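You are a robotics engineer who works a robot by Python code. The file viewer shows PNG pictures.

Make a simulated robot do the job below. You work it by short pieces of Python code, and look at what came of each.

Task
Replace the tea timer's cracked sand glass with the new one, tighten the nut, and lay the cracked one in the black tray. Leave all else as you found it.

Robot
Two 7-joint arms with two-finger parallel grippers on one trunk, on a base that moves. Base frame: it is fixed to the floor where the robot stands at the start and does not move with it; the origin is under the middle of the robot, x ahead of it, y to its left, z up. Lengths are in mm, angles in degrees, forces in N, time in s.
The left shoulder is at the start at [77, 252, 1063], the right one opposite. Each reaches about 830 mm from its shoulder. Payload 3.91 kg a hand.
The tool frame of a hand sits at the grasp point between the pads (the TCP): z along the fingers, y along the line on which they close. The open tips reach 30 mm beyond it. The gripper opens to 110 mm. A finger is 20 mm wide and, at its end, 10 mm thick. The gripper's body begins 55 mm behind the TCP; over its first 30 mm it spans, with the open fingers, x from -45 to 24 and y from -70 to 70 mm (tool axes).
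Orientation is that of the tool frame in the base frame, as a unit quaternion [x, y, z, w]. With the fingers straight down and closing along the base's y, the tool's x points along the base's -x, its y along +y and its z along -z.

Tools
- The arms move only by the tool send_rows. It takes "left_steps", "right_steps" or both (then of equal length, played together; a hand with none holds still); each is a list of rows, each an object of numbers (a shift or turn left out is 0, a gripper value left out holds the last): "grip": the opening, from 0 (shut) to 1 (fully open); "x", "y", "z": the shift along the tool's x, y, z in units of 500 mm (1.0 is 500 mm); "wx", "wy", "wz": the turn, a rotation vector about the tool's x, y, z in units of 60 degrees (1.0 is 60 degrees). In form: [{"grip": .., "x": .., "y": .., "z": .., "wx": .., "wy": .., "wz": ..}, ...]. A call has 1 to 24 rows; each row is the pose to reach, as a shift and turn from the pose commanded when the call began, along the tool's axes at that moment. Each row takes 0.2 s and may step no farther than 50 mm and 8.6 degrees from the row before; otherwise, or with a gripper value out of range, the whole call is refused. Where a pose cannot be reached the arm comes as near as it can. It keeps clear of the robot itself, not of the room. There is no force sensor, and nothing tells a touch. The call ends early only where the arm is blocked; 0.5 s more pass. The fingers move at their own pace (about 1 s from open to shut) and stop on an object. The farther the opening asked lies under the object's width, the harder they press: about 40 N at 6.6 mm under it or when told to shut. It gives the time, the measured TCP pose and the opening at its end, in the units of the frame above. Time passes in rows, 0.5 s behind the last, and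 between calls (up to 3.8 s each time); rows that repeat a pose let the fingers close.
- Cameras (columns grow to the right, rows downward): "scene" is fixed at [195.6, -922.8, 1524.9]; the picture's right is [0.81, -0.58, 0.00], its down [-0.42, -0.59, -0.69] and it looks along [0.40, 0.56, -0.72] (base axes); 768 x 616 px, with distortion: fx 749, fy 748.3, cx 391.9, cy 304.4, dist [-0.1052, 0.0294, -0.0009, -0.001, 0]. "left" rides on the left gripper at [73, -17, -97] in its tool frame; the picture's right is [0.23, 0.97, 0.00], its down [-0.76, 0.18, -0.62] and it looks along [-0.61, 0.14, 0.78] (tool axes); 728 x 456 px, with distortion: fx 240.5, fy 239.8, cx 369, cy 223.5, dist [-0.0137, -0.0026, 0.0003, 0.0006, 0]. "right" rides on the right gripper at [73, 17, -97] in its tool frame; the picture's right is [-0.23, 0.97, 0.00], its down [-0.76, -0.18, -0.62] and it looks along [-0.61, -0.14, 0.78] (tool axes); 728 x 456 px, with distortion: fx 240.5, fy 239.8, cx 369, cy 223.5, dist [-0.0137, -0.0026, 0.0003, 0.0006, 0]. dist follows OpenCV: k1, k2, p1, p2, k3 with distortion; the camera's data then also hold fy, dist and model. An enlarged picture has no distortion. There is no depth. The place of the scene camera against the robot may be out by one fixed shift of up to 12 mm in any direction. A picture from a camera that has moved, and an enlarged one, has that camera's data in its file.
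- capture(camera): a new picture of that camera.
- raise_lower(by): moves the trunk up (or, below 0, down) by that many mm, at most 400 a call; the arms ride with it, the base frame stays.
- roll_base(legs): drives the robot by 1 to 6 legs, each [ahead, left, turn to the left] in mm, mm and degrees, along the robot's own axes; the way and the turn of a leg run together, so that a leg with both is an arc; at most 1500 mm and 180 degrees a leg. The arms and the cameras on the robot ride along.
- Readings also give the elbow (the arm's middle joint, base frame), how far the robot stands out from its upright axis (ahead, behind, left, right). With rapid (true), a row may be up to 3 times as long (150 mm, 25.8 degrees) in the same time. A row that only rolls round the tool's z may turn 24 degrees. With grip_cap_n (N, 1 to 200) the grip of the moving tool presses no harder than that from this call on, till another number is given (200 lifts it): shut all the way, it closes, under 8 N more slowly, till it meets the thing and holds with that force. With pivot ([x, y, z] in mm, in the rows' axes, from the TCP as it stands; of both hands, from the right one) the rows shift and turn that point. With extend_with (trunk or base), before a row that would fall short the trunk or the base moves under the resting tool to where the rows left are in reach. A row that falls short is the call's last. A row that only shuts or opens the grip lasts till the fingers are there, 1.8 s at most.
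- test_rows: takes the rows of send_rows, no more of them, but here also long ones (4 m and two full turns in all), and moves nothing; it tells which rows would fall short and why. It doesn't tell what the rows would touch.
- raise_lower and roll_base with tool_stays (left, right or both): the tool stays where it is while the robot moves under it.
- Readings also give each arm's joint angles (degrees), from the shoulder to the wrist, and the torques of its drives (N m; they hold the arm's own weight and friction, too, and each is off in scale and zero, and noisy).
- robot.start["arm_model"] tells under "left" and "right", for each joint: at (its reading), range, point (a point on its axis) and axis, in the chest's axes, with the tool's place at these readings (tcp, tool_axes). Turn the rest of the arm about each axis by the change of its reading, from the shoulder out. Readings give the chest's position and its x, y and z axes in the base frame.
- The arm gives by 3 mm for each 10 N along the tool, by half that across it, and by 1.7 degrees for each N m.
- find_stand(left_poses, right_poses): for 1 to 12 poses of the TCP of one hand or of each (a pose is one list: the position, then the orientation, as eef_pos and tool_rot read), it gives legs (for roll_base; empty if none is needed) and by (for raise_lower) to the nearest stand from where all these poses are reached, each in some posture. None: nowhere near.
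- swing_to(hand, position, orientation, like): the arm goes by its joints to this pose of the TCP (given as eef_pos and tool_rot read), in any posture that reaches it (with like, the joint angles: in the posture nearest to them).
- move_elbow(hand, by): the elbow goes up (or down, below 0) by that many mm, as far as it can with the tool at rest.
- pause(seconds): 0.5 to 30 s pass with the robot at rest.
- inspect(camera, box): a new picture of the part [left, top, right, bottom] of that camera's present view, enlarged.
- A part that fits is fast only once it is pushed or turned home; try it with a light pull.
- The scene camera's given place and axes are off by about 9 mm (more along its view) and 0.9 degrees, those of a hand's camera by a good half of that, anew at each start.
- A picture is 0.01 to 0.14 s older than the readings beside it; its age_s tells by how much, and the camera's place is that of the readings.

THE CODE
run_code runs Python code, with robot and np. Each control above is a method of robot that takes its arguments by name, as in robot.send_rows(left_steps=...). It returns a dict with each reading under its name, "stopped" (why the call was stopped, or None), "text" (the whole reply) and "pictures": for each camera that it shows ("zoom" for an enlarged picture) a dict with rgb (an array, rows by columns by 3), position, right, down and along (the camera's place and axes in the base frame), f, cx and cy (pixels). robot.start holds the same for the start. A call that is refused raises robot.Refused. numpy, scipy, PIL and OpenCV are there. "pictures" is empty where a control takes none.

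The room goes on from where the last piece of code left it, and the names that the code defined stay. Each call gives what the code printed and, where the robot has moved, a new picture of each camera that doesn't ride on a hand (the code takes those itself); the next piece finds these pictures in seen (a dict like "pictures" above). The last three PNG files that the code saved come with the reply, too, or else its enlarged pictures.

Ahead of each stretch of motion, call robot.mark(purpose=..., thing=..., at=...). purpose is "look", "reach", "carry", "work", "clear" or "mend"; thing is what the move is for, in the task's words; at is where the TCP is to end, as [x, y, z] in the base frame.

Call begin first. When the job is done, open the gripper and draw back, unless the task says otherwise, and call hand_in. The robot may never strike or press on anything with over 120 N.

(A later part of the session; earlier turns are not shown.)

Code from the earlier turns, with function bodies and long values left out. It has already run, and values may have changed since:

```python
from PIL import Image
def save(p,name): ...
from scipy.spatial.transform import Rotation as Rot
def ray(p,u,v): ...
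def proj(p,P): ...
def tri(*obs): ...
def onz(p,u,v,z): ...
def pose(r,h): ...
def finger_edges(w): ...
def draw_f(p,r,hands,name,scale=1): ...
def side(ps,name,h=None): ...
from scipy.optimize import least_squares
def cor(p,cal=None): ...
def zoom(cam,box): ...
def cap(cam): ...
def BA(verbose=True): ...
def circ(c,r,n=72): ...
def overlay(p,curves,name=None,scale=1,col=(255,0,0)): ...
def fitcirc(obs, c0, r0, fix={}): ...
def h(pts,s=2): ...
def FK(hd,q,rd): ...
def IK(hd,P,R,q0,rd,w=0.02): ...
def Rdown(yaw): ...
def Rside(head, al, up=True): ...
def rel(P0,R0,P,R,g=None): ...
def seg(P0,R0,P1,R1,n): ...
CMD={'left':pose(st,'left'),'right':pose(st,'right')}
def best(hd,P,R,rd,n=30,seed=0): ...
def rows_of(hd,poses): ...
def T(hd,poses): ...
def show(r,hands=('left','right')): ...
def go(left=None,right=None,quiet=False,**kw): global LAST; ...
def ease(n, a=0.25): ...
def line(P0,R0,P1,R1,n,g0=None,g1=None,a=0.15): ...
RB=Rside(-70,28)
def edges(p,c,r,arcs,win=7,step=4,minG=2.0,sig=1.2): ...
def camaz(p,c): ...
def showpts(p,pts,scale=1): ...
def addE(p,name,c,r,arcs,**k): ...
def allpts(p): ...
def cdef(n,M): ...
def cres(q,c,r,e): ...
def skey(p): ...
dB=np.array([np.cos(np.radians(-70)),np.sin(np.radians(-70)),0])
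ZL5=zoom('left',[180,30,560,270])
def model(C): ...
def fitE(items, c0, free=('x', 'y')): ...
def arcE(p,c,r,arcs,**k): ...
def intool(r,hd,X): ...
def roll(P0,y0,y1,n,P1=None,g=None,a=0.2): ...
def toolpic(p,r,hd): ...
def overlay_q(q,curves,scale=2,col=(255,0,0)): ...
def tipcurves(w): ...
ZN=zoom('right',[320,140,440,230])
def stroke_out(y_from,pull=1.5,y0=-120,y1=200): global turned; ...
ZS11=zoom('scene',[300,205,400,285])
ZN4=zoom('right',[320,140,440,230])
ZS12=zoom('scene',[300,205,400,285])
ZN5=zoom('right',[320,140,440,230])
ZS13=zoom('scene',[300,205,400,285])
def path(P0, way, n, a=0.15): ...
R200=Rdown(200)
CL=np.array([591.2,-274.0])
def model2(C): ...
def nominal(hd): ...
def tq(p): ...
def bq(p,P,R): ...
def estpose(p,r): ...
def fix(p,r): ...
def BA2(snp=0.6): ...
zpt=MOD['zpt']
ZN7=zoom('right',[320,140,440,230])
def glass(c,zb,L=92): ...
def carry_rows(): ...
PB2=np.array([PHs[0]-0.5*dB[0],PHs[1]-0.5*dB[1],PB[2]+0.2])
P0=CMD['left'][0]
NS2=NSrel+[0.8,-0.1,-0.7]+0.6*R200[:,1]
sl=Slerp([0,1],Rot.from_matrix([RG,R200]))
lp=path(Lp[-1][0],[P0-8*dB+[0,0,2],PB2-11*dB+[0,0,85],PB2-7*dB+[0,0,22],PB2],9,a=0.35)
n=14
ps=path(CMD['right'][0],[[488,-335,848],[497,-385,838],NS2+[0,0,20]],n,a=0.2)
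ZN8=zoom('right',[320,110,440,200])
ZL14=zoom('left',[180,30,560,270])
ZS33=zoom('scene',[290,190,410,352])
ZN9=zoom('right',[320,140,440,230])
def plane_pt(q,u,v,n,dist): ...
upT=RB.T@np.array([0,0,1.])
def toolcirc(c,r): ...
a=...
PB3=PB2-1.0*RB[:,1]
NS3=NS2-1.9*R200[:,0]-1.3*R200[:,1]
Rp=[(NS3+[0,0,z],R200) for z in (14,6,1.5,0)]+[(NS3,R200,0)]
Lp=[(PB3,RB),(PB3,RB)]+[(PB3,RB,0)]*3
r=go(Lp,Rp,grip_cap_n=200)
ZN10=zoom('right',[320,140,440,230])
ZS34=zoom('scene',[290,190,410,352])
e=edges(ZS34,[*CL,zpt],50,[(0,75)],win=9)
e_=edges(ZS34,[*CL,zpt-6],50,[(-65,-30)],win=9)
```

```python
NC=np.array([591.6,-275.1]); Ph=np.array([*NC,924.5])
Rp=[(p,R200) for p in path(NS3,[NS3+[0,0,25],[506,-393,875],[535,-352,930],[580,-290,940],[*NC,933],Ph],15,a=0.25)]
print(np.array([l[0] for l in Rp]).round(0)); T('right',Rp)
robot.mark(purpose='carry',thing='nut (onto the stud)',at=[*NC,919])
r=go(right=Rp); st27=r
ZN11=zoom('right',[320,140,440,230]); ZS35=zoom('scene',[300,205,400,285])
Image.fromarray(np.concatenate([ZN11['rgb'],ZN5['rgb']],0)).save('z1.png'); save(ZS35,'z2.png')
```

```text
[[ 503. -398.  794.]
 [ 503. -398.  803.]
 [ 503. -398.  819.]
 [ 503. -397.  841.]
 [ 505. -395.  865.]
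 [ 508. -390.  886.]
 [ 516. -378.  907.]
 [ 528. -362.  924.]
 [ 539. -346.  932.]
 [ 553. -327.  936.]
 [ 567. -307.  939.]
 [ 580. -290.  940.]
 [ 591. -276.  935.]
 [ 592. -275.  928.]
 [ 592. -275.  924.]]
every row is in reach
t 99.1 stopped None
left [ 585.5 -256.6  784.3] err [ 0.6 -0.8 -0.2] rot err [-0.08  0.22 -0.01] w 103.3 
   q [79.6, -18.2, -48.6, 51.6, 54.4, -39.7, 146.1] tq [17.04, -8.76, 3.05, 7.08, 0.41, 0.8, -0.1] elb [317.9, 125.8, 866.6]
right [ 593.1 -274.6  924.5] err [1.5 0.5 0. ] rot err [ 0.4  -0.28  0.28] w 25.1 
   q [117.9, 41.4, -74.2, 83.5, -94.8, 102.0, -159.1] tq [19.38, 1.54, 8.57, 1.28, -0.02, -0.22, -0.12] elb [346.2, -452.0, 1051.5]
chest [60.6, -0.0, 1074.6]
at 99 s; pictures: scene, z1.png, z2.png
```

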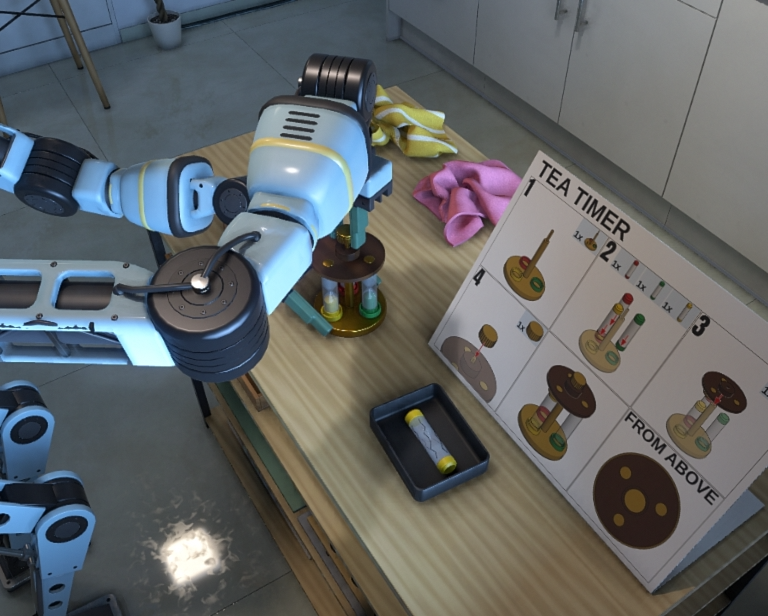

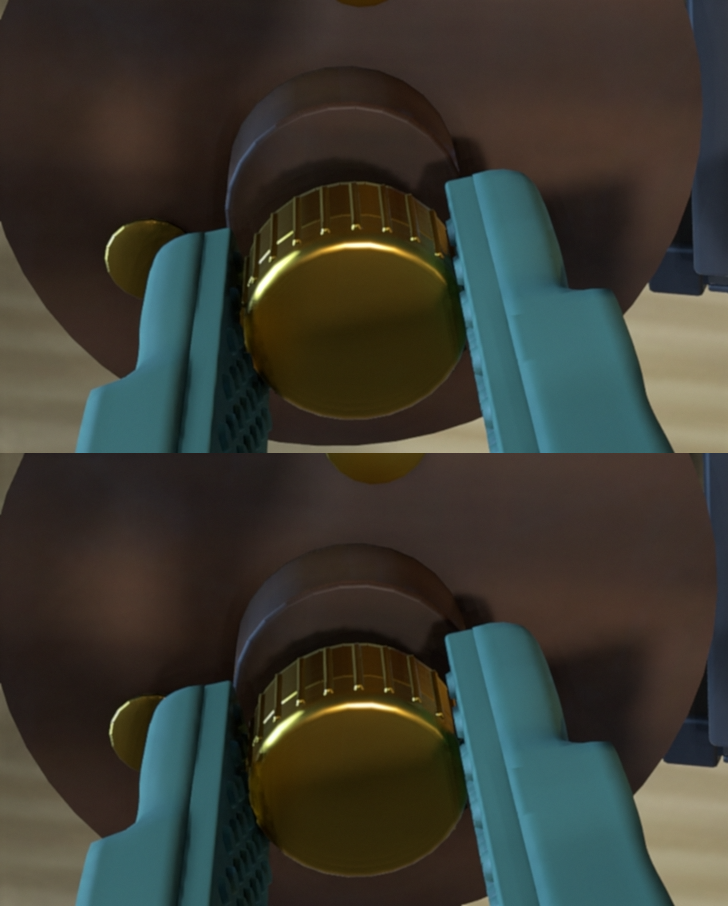

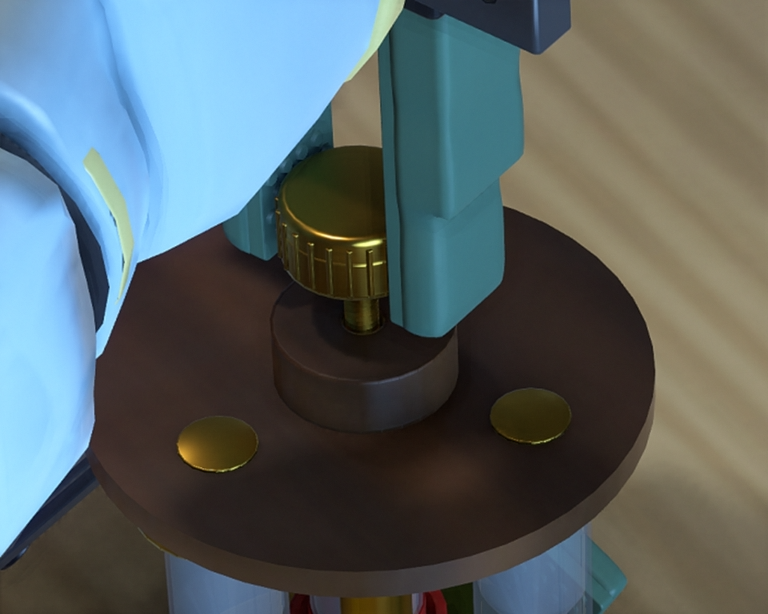

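```python
def tedges(q,c,r,arcs,**k):
    # edges for a camera given in any frame (no correction)
    global cor
    c0=cor; cor=lambda p,cal=None:p
    try: return edges(q,c,r,arcs,**k)
    finally: cor=c0
def tfit(q,items,c0,free='xy'):
    def res(x):
        c=np.array(c0,float)
        for k,v in zip(free,x): c['xyz'.index(k)]=v
        return np.concatenate([cres(q,c+[0,0,dz],r,e) for e,dz,r in items if len(e)])
    s=least_squares(res,[c0['xyz'.index(k)] for k in free],loss='soft_l1',f_scale=.7); c=np.array(c0,float)
    for k,v in zip(free,s.x): c['xyz'.index(k)]=v
    return c.round(2),np.median(np.abs(s.fun)).round(2)
ims=[]
for nm,p,zt,g0 in (('now',ZN11,924.5,[1.2,-0.6]),('free',ZN5,920.5,[-0.3,0]),('s4',ZN4,918.6,[0,0]),('s1',ZN,916.2,[0.5,0])):
    q=tq(p); zh=zt-881.6
    e1=tedges(q,[*g0,zh],15.9,[(-65,75)],win=7); e2=tedges(q,[*g0,zh+11.5],15.9,[(-55,65)],win=7)
    e3=tedges(q,[*g0,zh+11.5],50,[(-110,-70),(75,125),(160,200)],win=14)
    n1=tedges(q,[0,0,28.5],12.9,[(-50,60)],win=9); n2=tedges(q,[0,0,17.5],12.9,[(130,240)],win=10)
    print(nm,'hub',tfit(q,[(e1,0,15.9),(e2,11.5,15.9)],[*g0,zh]),'all',tfit(q,[(e1,0,15.9),(e2,11.5,15.9),(e3,11.5,50)],[*g0,zh],'xyz'),'nut',tfit(q,[(n1,11,12.9),(n2,0,12.9)],[0,0,17.5]))
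    ims.append(showpts(p,np.concatenate([e for e in (e1,e2,e3,n1,n2) if len(e)])))
Image.fromarray(np.concatenate([np.concatenate(ims[:2],1),np.concatenate(ims[2:],1)],0)).save('z1.png')
for nm,p,zb in (('now',ZS35,895.3),('free',ZS13,891.3),('s4',ZS12,889.3),('s3',ZS11,888.4)):
    e=arcE(p,[591.1,-274.6,870.06],50,[(100,150)],win=10); e_=arcE(p,[591.1,-274.6,864.2],50,[(-50,75)],win=10)
    c,m=fitE([(p,e,0,50),(p,e_,-5.9,50)],[591.1,-274.6,870.06])
    n1=arcE(p,[c[0],c[1],zb+1],12.9,[(-75,10)],win=9,step=6); n2=arcE(p,[c[0],c[1],zb+12],12.9,[(175,270)],win=9,step=6)
    c2,m2=fitE([(p,n1,0,12.9),(p,n2,11,12.9)],[c[0],c[1],zb+1]); d=(c2-c)[:2]
    print(nm,c,m,c2,m2,'lateral',(d@[0.85,-0.52]).round(2),'depth',(d@[0.52,0.85]).round(2))
    if nm=='now': Image.fromarray(showpts(p,np.concatenate([e,e_,n1,n2]))).save('z2.png')
```

```text
now hub (array([ 1.17, -0.65, 42.9 ]), np.float64(1.67)) all (array([ 1.1 , -0.61, 43.2 ]), np.float64(1.72)) nut (array([ 0.63, -0.05, 17.5 ]), np.float64(3.25))
free hub (array([-0.68,  0.34, 38.9 ]), np.float64(1.74)) all (array([-0.69,  0.27, 38.95]), np.float64(1.72)) nut (array([-0.52,  0.04, 17.5 ]), np.float64(1.72))
s4 hub (array([-0.34,  0.06, 37.  ]), np.float64(1.85)) all (array([-0.18,  0.  , 36.61]), np.float64(1.88)) nut (array([ 0.16,  0.02, 17.5 ]), np.float64(1.48))
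s1 hub (array([ 0.4 , -0.15, 34.6 ]), np.float64(1.62)) all (array([ 0.78, -0.11, 33.72]), np.float64(1.5)) nut (array([ 0.46,  0.38, 17.5 ]), np.float64(2.47))
now [ 590.98 -275.26  870.06] 0.16 [ 591.57 -273.74  896.3 ] 1.0 lateral -0.28 depth 1.6
free [ 591.2  -274.51  870.06] 0.18 [ 590.98 -273.89  892.3 ] 2.05 lateral -0.51 depth 0.41
s4 [ 591.28 -274.58  870.06] 0.15 [ 590.49 -273.91  890.3 ] 1.81 lateral -1.02 depth 0.16
s3 [ 591.41 -274.84  870.06] 0.19 [ 590.75 -274.32  889.4 ] 1.99 lateral -0.83 depth 0.1
at 99 s; pictures: z1.png, z2.png
```

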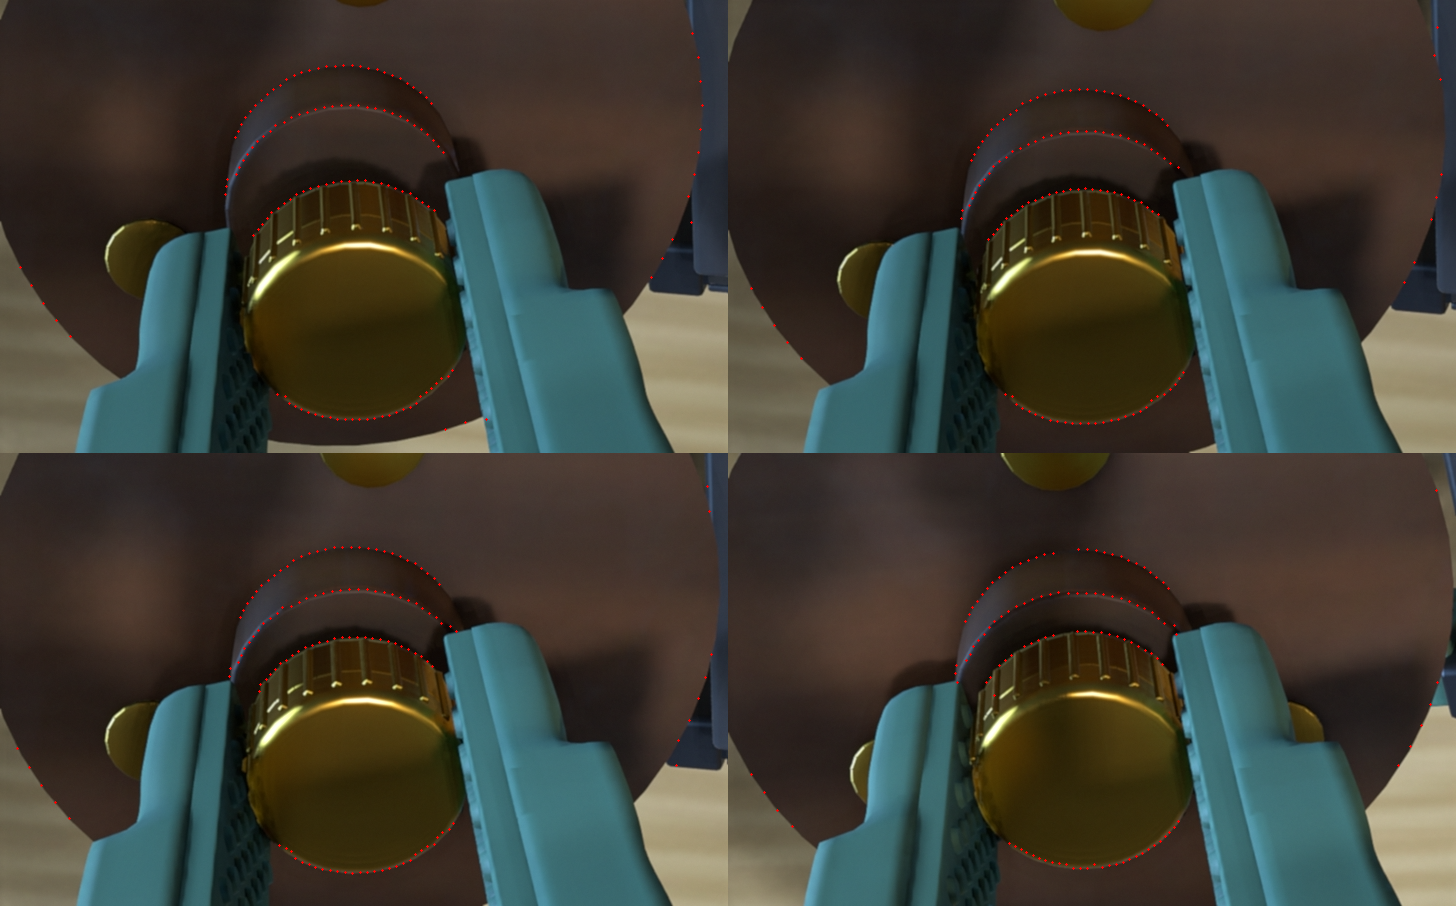

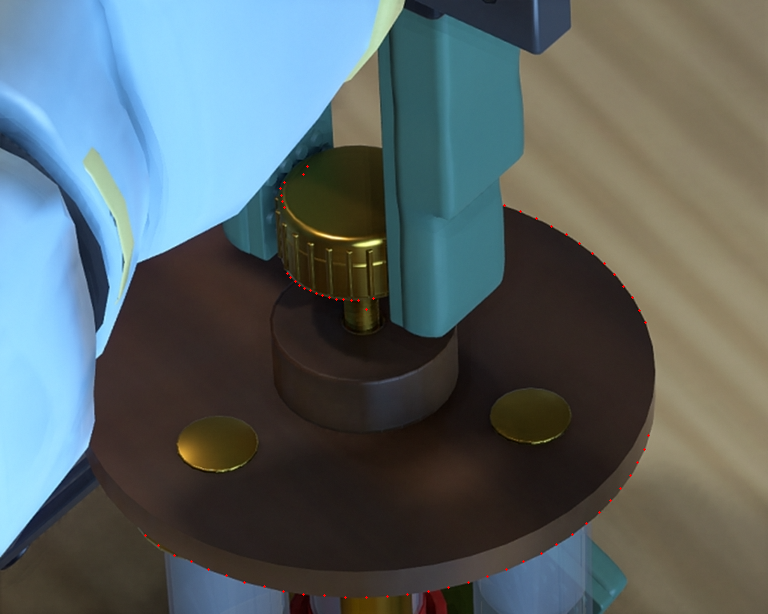

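```python
P0,R0_=CMD['right']; CMD['right']=(P0,Rot.from_rotvec(np.radians([0.3,-0.2,0])).as_matrix()@R0_)
NC=np.array([591.25,-276.0])
r=go(right=[(np.array([*NC,z]),R200) for z in (923.5,921.5,919.5,918.0)]); st28=r
ZN12=zoom('right',[320,140,440,230]); ZS36=zoom('scene',[300,205,400,285])
Image.fromarray(np.concatenate([ZN12['rgb'],ZN4['rgb']],0)).save('z1.png'); save(ZS36,'z2.png')
```

```text
t 100.1 stopped None
left [ 585.5 -256.6  784.3] err [ 0.6 -0.8 -0.2] rot err [-0.08  0.22 -0.01] w 103.3 
   q [79.6, -18.2, -48.6, 51.4, 54.5, -39.7, 145.9] tq [16.91, -9.4, 3.35, 6.85, 0.52, 0.83, -0.06] elb [316.1, 128.3, 871.0]
right [ 591.5 -275.9  921. ] err [0.2 0.1 3. ] rot err [-0.11 -0.02  0.17] w 25.1 
   q [117.6, 41.5, -74.4, 83.5, -94.9, 102.0, -159.3] tq [15.62, 1.39, 6.78, 0.46, -0.5, -0.49, -0.16] elb [343.5, -450.6, 1051.9]
chest [60.1, 0.1, 1074.7]
at 100 s; pictures: scene, z1.png, z2.png
```

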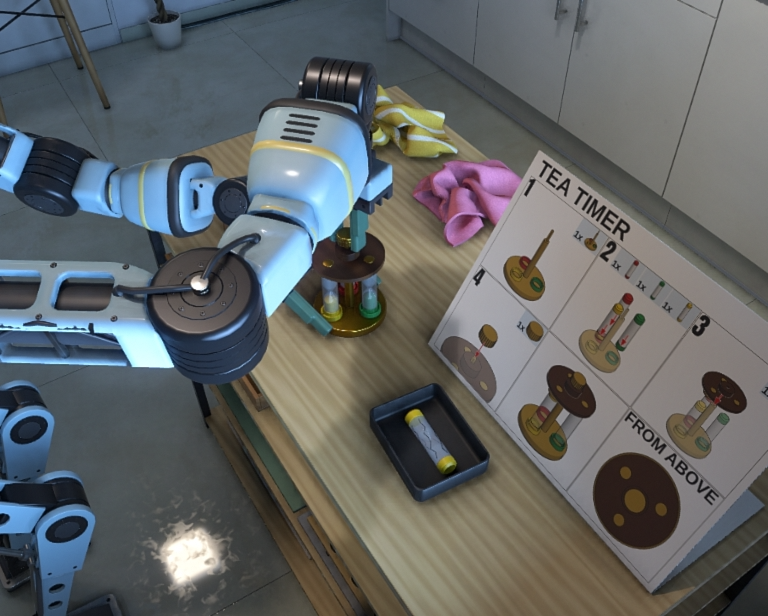

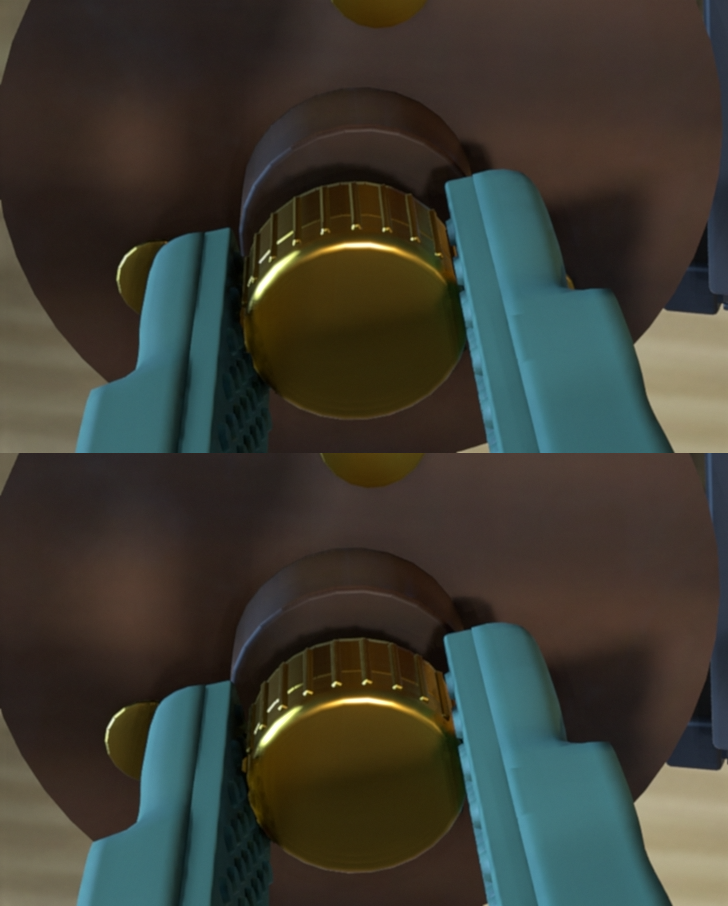

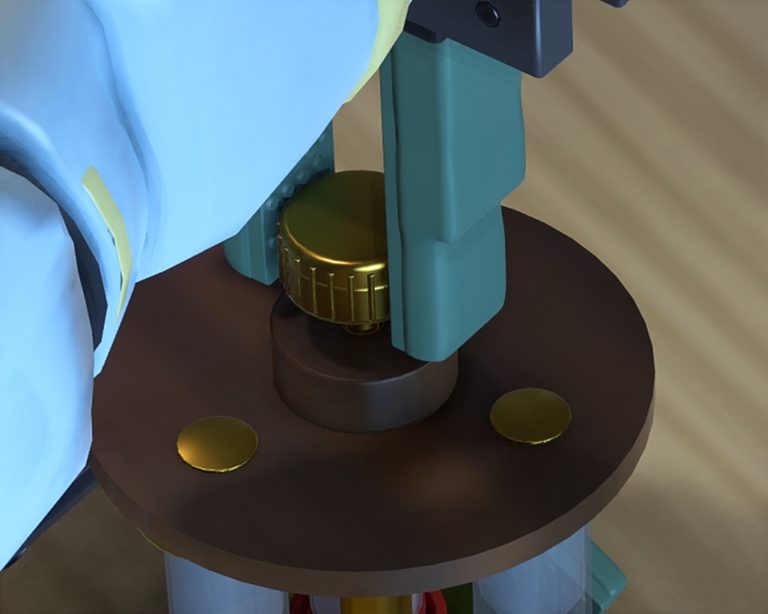

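```python
def handfit(p,zt,g0=(0,0)):
    q=tq(p); zh=zt-881.6
    e1=tedges(q,[*g0,zh],15.9,[(-65,75)],win=8); e2=tedges(q,[*g0,zh+11.5],15.9,[(-55,65)],win=8)
    e3=tedges(q,[*g0,zh+11.5],50,[(-110,-70),(75,125),(160,200)],win=14)
    n1=tedges(q,[0,0,28.5],12.9,[(-50,60)],win=10); n2=tedges(q,[0,0,17.5],12.9,[(130,240)],win=10)
    return tfit(q,[(e1,0,15.9),(e2,11.5,15.9),(e3,11.5,50)],[*g0,zh],'xyz')[0],tfit(q,[(n1,11,12.9),(n2,0,12.9)],[0,0,17.5])[0]
print(handfit(ZN12,921,(0,0.8)))
Za=zoom('scene',[325,220,370,258]); save(Za,'z1.png')
Zb=zoom('left',[300,0,620,120]); save(Zb,'z2.png')
save(cap('left'),'z3.png')
```

```text
(array([-0.64,  1.13, 39.51]), array([ 0.63, -0.06, 17.5 ]))
at 100 s; pictures: z1.png, z2.png, z3.png
```

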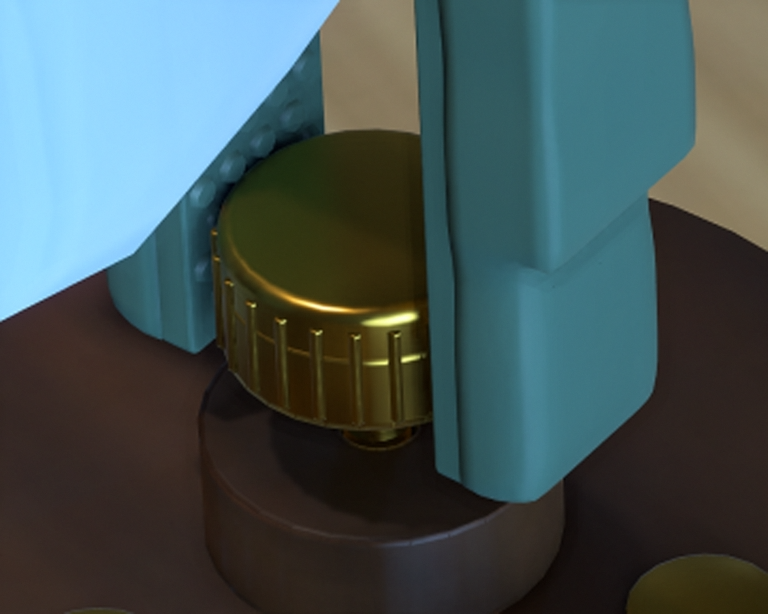

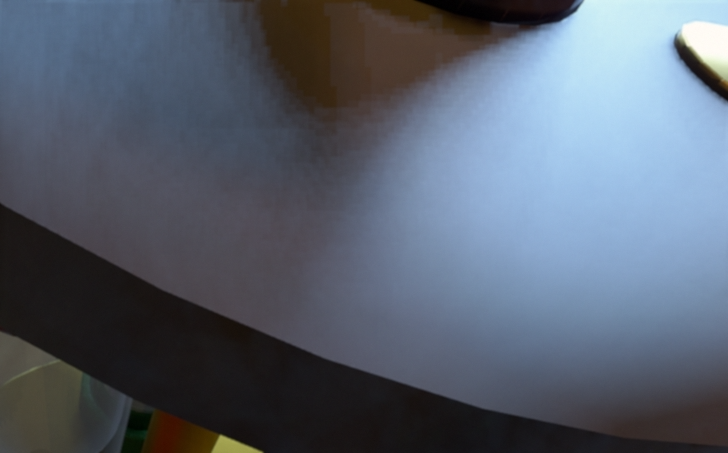

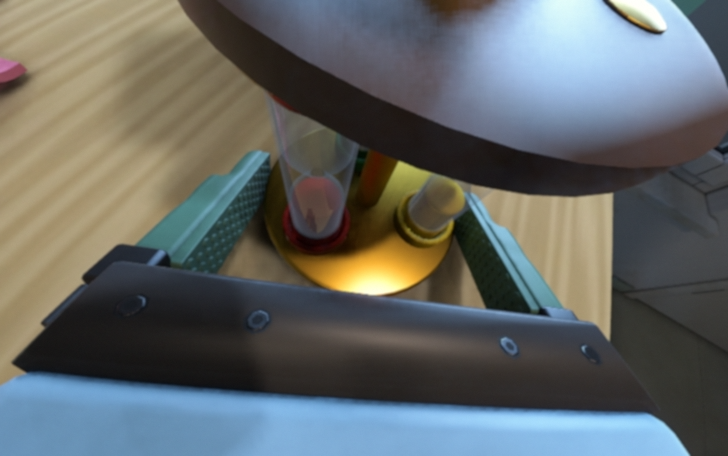

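```python
robot.mark(purpose='mend',thing='nut (centre it on the stud)',at=[592.8,-274.5,917])
r=go(right=[(np.array([591.3,-275.9,921.5]),R200),(np.array([592.2,-275.0,923]),R200),(np.array([592.8,-274.5,922.5]),R200)]); st29=r
ZN13=zoom('right',[320,140,440,230]); ZS37=zoom('scene',[300,205,400,285]); Za2=zoom('scene',[325,220,370,258])
print(handfit(ZN13,922.5,(1.5,0)))
save(ZS37,'z1.png'); save(Za2,'z2.png')
```

```text
t 100.9 stopped None
left [ 585.5 -256.6  784.3] err [ 0.6 -0.8 -0.2] rot err [-0.01  0.22 -0.18] w 103.3 
   q [79.6, -18.2, -48.6, 51.6, 54.3, -39.8, 146.2] tq [16.78, -8.82, 2.76, 7.05, 0.64, 0.89, -0.27] elb [317.9, 127.5, 862.8]
right [ 592.5 -273.2  923. ] err [-0.3  1.3  0.5] rot err [-0.25  0.07  0.17] w 25.1 
   q [117.8, 41.1, -74.4, 83.2, -94.9, 102.3, -159.1] tq [19.74, 0.8, 8.74, 0.98, -0.05, -0.11, -0.17] elb [344.6, -449.5, 1053.0]
chest [60.6, -0.0, 1074.6]
(array([ 1.23, -0.21, 41.54]), array([ 0.63, -0.05, 17.5 ]))
at 101 s; pictures: scene, z1.png, z2.png
```

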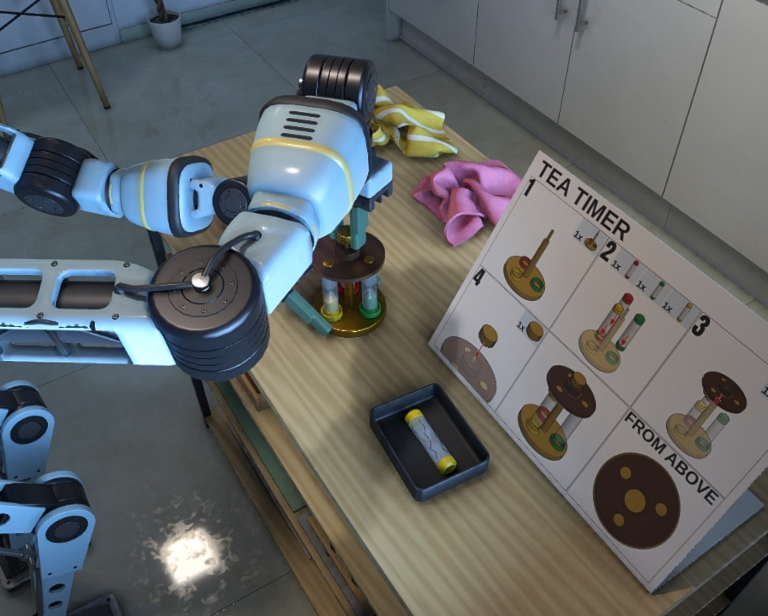

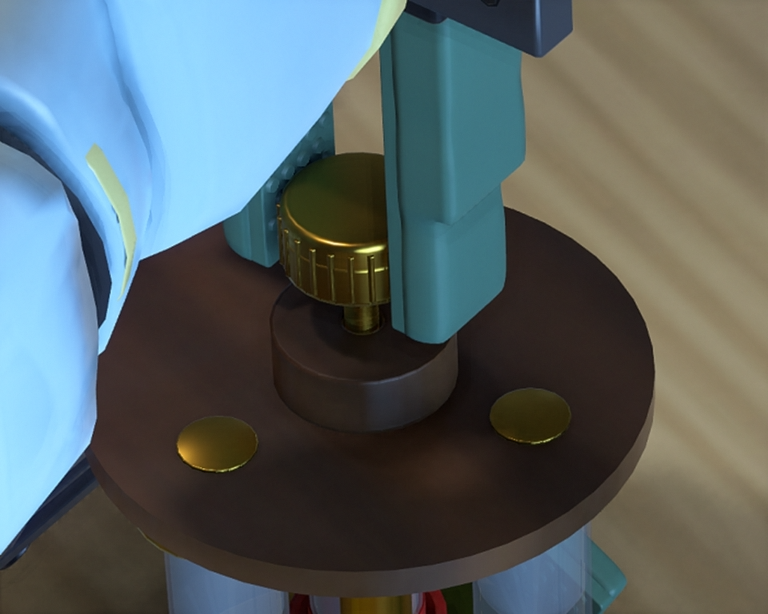

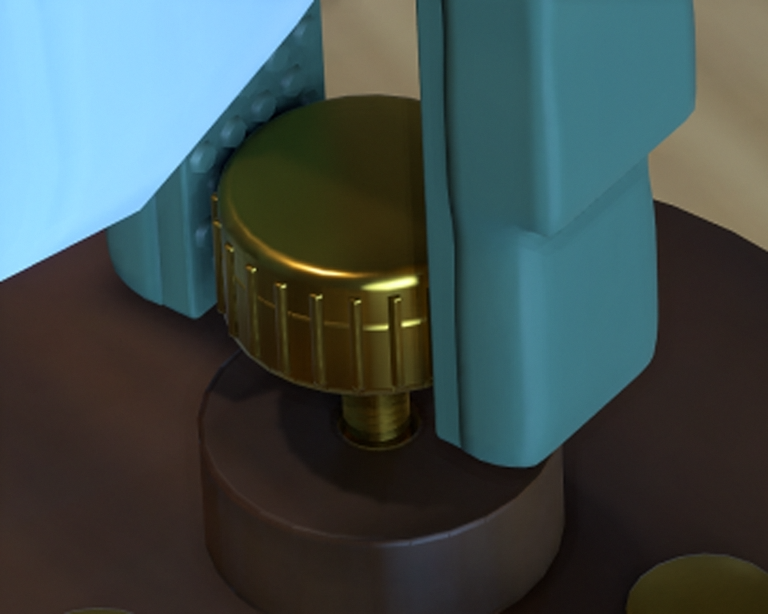

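```python
xy=np.array([592.9,-274.5])
robot.mark(purpose='carry',thing='nut (onto the stud)',at=[*xy,917])
r=go(right=[(np.array([*xy,z]),R200) for z in (921.2,919.8,918.4,917.0)]); st30=r
ZN14=zoom('right',[320,140,440,230]); ZS38=zoom('scene',[300,205,400,285])
print(handfit(ZN14,918.5,(1.5,0)))
save(ZS38,'z1.png'); save(ZN14,'z2.png')
```

```text
t 102.0 stopped None
left [ 585.4 -256.6  784.3] err [ 0.5 -0.8 -0.2] rot err [-0.18  0.15 -0.25] w 103.3 
   q [79.5, -18.2, -48.6, 51.7, 54.4, -39.8, 146.1] tq [17.03, -8.27, 3.48, 6.52, 0.45, 0.96, -0.2] elb [317.9, 127.5, 862.8]
right [ 593.5 -272.4  917.6] err [0.6 2.1 0.6] rot err [-0.11 -0.02  0.17] w 25.1 
   q [117.3, 41.2, -74.5, 83.4, -95.2, 101.7, -159.1] tq [19.47, 2.53, 8.69, 0.81, -0.3, -0.07, -0.11] elb [345.7, -447.5, 1049.1]
chest [60.7, -0.0, 1074.6]
(array([ 1.79, -0.55, 35.4 ]), array([ 0.66, -0.05, 17.5 ]))
at 102 s; pictures: scene, z1.png, z2.png
```

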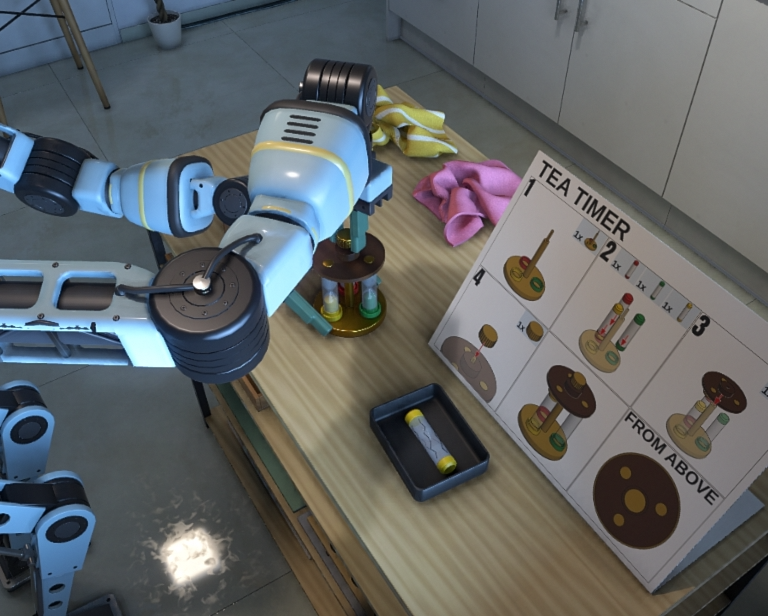

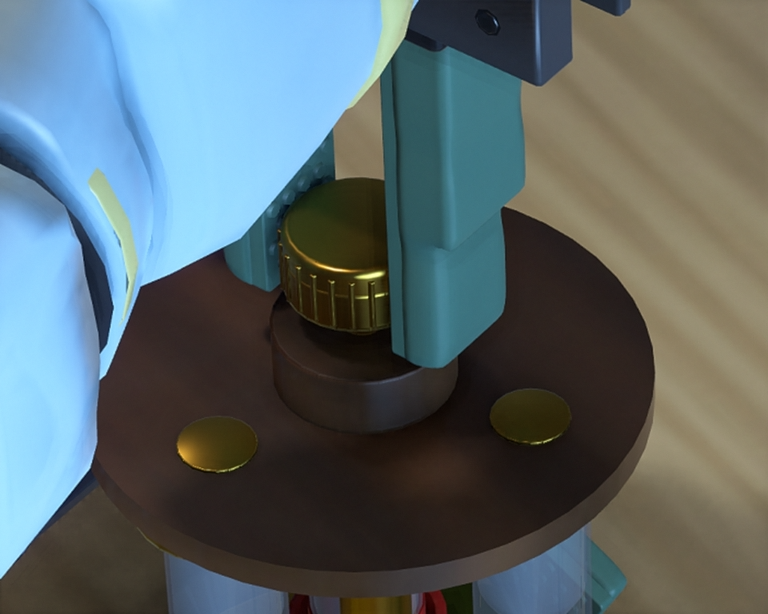

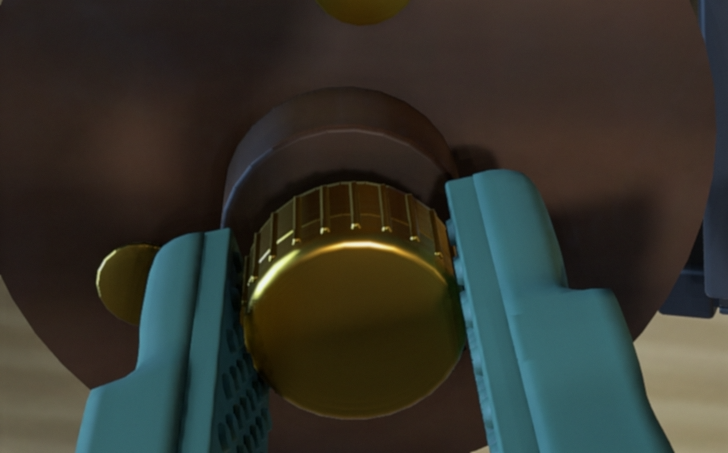

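```python
NC=np.array([591.6,-275.0])
def roll_ax(z0,z1,y0,y1,n,ex=0.0,a=0.12):
    out=[]
    for s in ease(n,a):
        R=Rdown(y0+(y1-y0)*s); out.append((np.array([*NC,z0+(z1-z0)*s])-ex*R[:,0],R))
    return out
robot.mark(purpose='work',thing='nut (screw on and tighten)',at=[*NC,912])
rows=[(np.array([*NC,915.8])-1.3*R200[:,0],R200)]+roll_ax(915.8,914.9,200,-120,17,ex=1.3,a=0.16)
r=go(right=rows); st31=r; screwed=320
ZN15=zoom('right',[320,140,440,230]); ZS39=zoom('scene',[300,205,400,285])
print(handfit(ZN15,916.5,(1.5,0)))
save(ZS39,'z1.png'); save(ZN15,'z2.png')
```

```text
t 106.0 stopped None
left [ 585.5 -256.6  784.3] err [ 0.6 -0.8 -0.2] rot err [-0.18  0.15 -0.25] w 103.3 
   q [79.7, -18.1, -48.6, 51.9, 54.1, -39.9, 146.5] tq [16.91, -8.61, 2.7, 6.96, 0.27, 1.07, -0.02] elb [316.7, 127.5, 866.8]
right [ 591.9 -274.4  917.2] err [-0.4 -0.5  2.3] rot err [-0.06  0.1  -0.25] w 25.1 
   q [113.8, 40.3, -68.6, 83.5, -98.5, 105.0, 161.0] tq [17.81, 3.34, 7.93, 0.62, -0.53, 0.06, -0.2] elb [348.7, -446.4, 1030.9]
chest [59.8, 0.5, 1073.0]
(array([ 2.03, -0.31, 34.64]), array([ 0.68, -0.06, 17.5 ]))
at 106 s; pictures: scene, z1.png, z2.png
```

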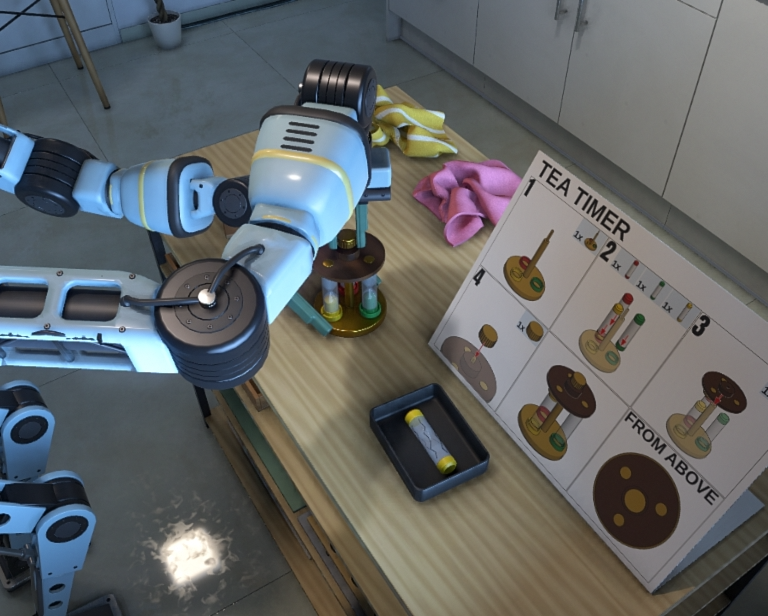

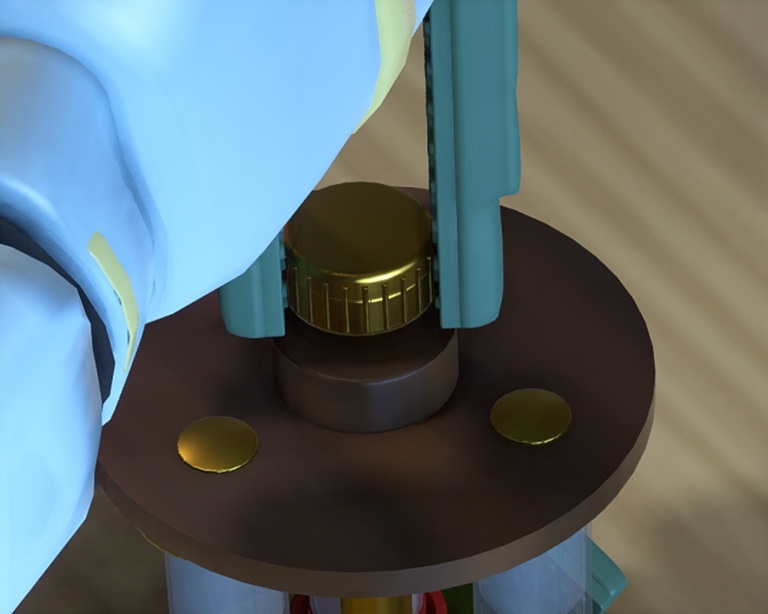

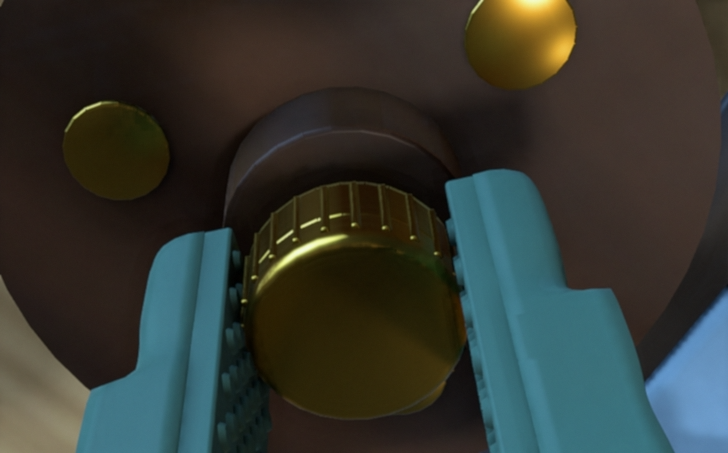

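```python
NC=np.array([591.2,-275.1]); rise=3.4
def stroke_in(y_from,y1=-120,y0=200,n=16,press=0.3):
    global rise,screwed
    Pa=CMD['right'][0]; Pg=np.array([*NC,914.6+max(rise,0)])
    rows=[(Pa+[0,0,1.0],Rdown(y_from),36)]+roll(Pa+[0,0,1.0],y_from,y0,16,P1=Pg,g=36,a=0.12)+[(Pg,Rdown(y0),0)]
    r=go(right=rows,quiet=True); print('grip',r['right_width'],r['right_eef_pos'])
    if r['stopped']: return r
    d=(y0-y1)/360
    r=go(right=roll(Pg,y0,y1,n,P1=Pg-[0,0,d+press],a=0.12)); screwed+=y0-y1; rise-=d
    return r
r=stroke_in(-120); st32=r
ZN16=zoom('right',[320,140,440,230]); ZS40=zoom('scene',[300,205,400,285])
print(handfit(ZN16,917,(0,0)))
save(ZS40,'z1.png'); save(ZN16,'z2.png')
```

```text
grip 24.8 [591.7, -274.9, 918.3]
t 113.9 stopped None
left [ 585.5 -256.6  784.3] err [ 0.6 -0.8 -0.2] rot err [-0.13  0.12 -0.33] w 103.3 
   q [79.7, -18.1, -48.6, 51.9, 54.3, -39.9, 146.3] tq [16.52, -8.32, 3.08, 6.17, 0.18, 1.09, 0.02] elb [318.7, 127.3, 867.3]
right [ 591.7 -274.2  916.5] err [ 0.5  0.9 -0.3] rot err [-0.16  0.04  0.1 ] w 24.8 
   q [113.6, 40.5, -68.5, 83.8, -98.5, 105.0, 160.7] tq [18.59, 2.05, 8.55, 1.32, -0.08, 0.44, -0.12] elb [346.7, -446.1, 1029.6]
chest [60.6, 1.0, 1071.9]
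(array([ 0.61, -0.3 , 35.1 ]), array([-0.09,  0.03, 17.5 ]))
at 114 s; pictures: scene, z1.png, z2.png
```

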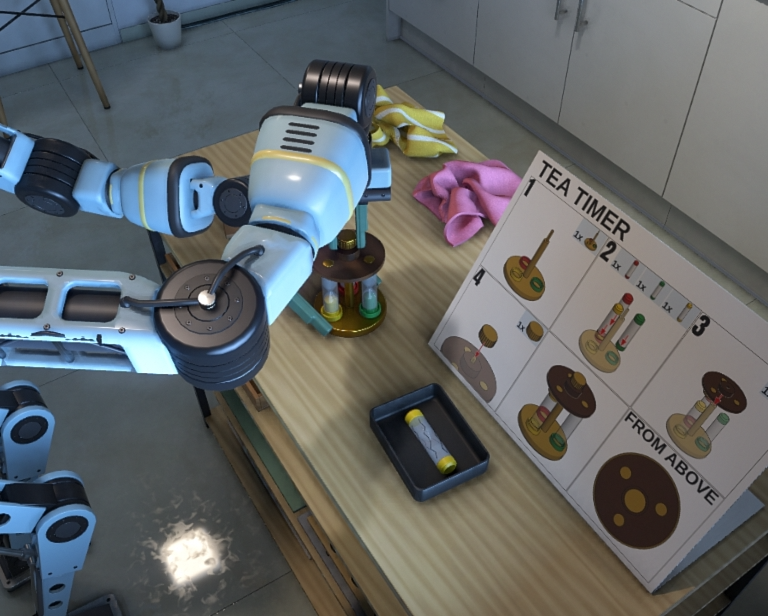

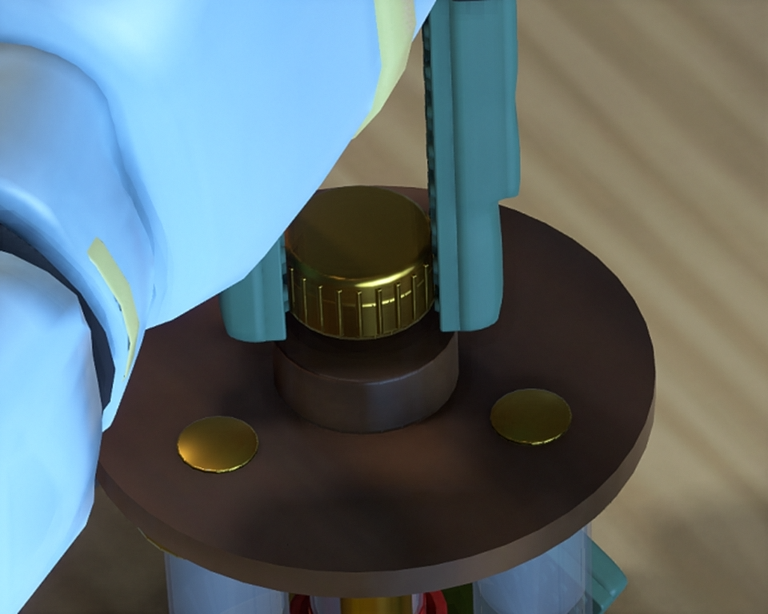

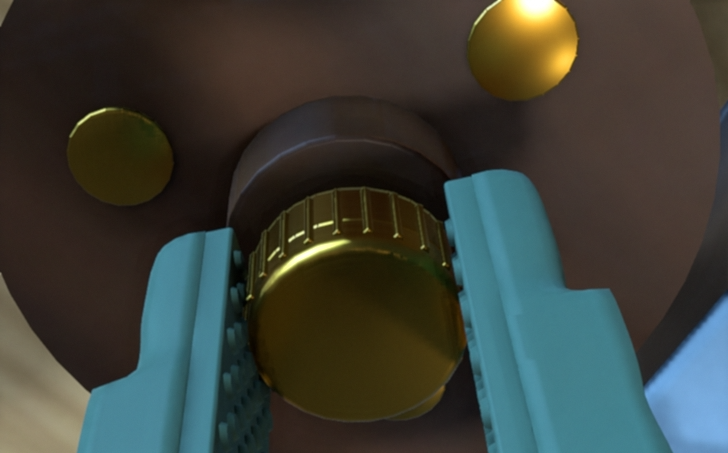

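```python
r=stroke_in(-120); ZS41=zoom('scene',[300,205,400,285]); save(ZS41,'z1.png')
if abs(r['right_joint torques'][6]+0.15)<0.2 and not r['stopped']:
    r=stroke_in(-120)
st33=r
ZN17=zoom('right',[320,140,440,230]); ZS42=zoom('scene',[300,205,400,285])
print(handfit(ZN17,915,(0,0)),rise,screwed)
save(ZS42,'z2.png'); save(ZN17,'z3.png')
```

```text
grip 25.0 [590.7, -274.2, 917.3]
t 121.7 stopped None
left [ 585.5 -256.6  784.3] err [ 0.6 -0.8 -0.2] rot err [-0.07  0.14 -0.14] w 103.3 
   q [79.4, -18.3, -48.6, 51.0, 54.8, -39.4, 145.4] tq [16.45, -8.77, 2.69, 7.04, 0.55, 0.88, -0.04] elb [316.4, 126.0, 869.1]
right [ 592.2 -274.5  916.9] err [1.  0.6 1. ] rot err [ 0.    0.   -0.16] w 24.9 
   q [112.8, 40.5, -68.1, 83.7, -99.1, 104.8, 160.9] tq [17.33, 2.36, 7.82, 0.95, -0.66, -0.11, -0.11] elb [344.6, -446.7, 1032.2]
chest [59.8, 0.4, 1076.3]
grip 25.1 [590.1, -274.7, 916.8]
t 129.6 stopped None
left [ 585.5 -256.5  784.3] err [ 0.6 -0.7 -0.2] rot err [-0.08  0.2  -0.36] w 103.3 
   q [79.6, -18.2, -48.6, 51.6, 54.5, -39.8, 146.0] tq [16.75, -8.37, 2.57, 7.59, 0.4, 0.88, -0.06] elb [320.5, 125.7, 867.1]
right [ 590.2 -274.6  916.1] err [-1.   0.5  1.1] rot err [ 0.    0.   -0.16] w 25.1 
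   q [113.2, 40.5, -68.3, 83.8, -98.9, 104.9, 161.0] tq [18.04, 2.69, 8.26, 0.85, -0.63, -0.41, -0.12] elb [350.3, -449.9, 1031.7]
chest [59.5, 0.7, 1073.0]
(array([-0.33, -0.33, 33.56]), array([-0.91, -0.02, 17.5 ])) 0.7333333333333334 1280
at 130 s; pictures: scene, z1.png, z2.png, z3.png
```

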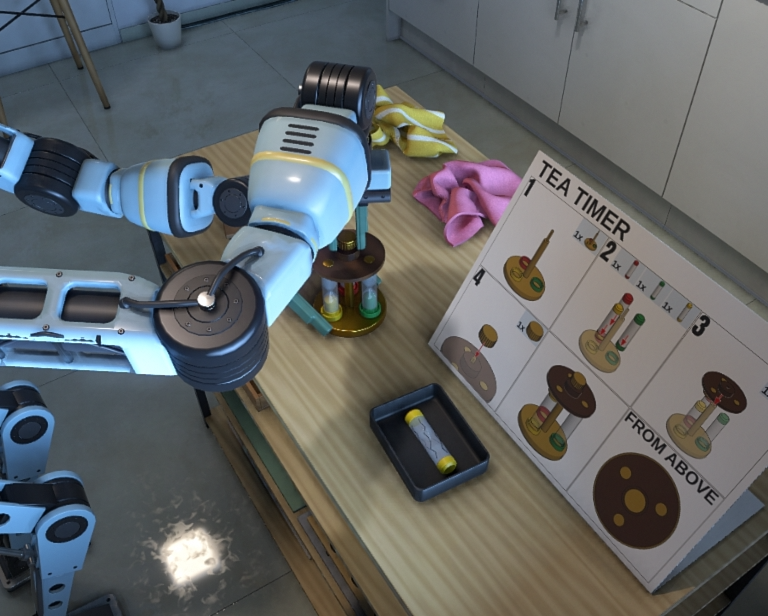

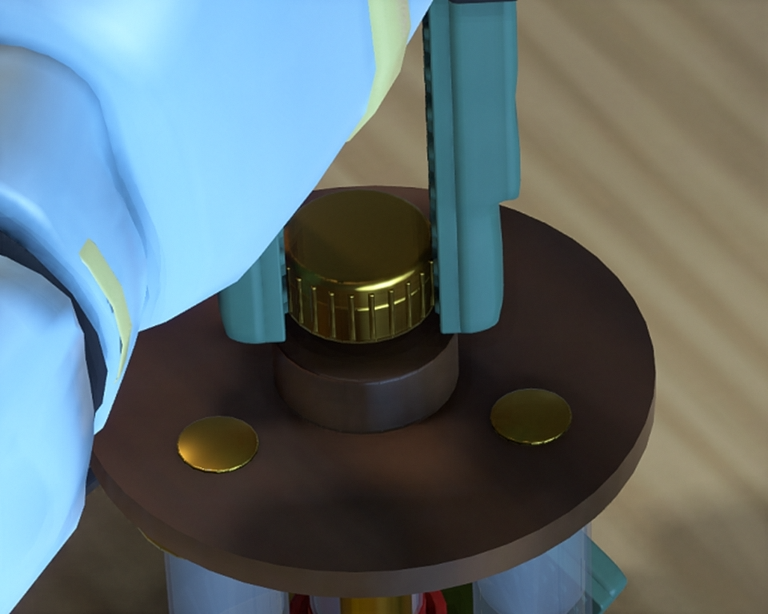

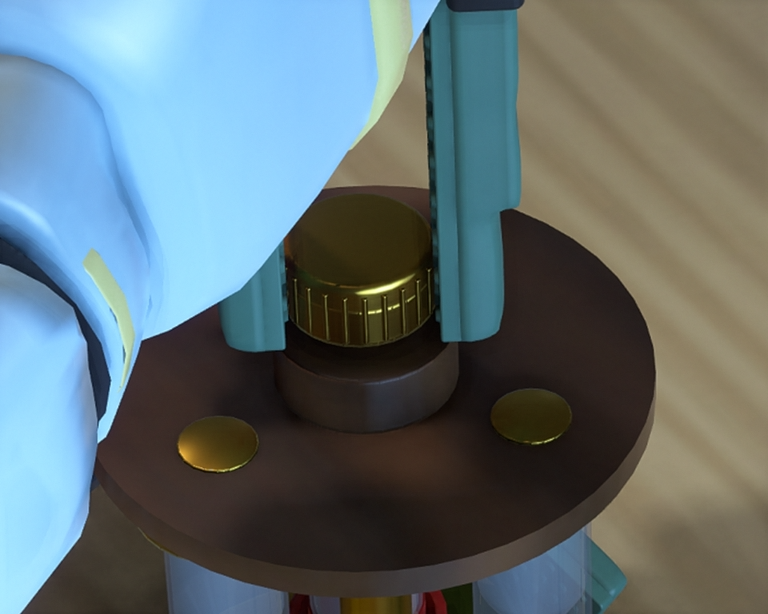

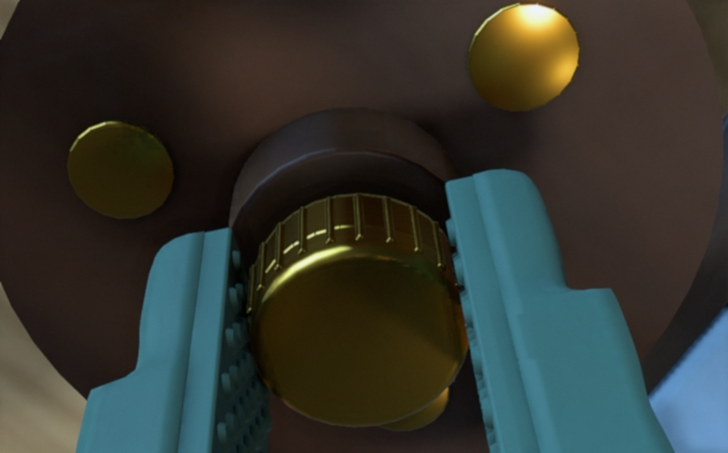

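```python
r=stroke_in(-120,y1=-60,y0=207,n=15,press=0.1); st34=r
ZN18=zoom('right',[320,140,440,230]); ZS43=zoom('scene',[300,205,400,285])
print(handfit(ZN18,914.5,(0,0)),rise,screwed)
save(ZS43,'z2.png'); save(ZN18,'z3.png')
```

```text
grip 25.1 [589.9, -274.2, 916.6]
t 137.2 stopped None
left [ 585.7 -256.5  784.4] err [ 0.8 -0.7 -0.1] rot err [-0.14  0.17 -0.55] w 103.3 
   q [79.5, -18.3, -48.6, 50.9, 55.3, -39.6, 145.0] tq [15.79, -8.86, 2.39, 7.43, 0.39, 1.03, -0.01] elb [317.1, 125.0, 870.5]
right [ 592.3 -275.1  915.9] err [1.1 0.  1.4] rot err [-0.1   0.06  0.77] w 25.2 
   q [114.4, 40.9, -71.1, 83.7, -97.6, 103.2, 100.2] tq [17.27, 2.67, 7.27, 0.82, -0.09, 0.42, 0.13] elb [343.5, -446.6, 1038.0]
chest [60.0, 0.5, 1075.7]
(array([ 0.24,  0.48, 33.  ]), array([-0.25,  0.08, 17.5 ])) -0.008333333333333304 1547
at 137 s; pictures: scene, z2.png, z3.png
```

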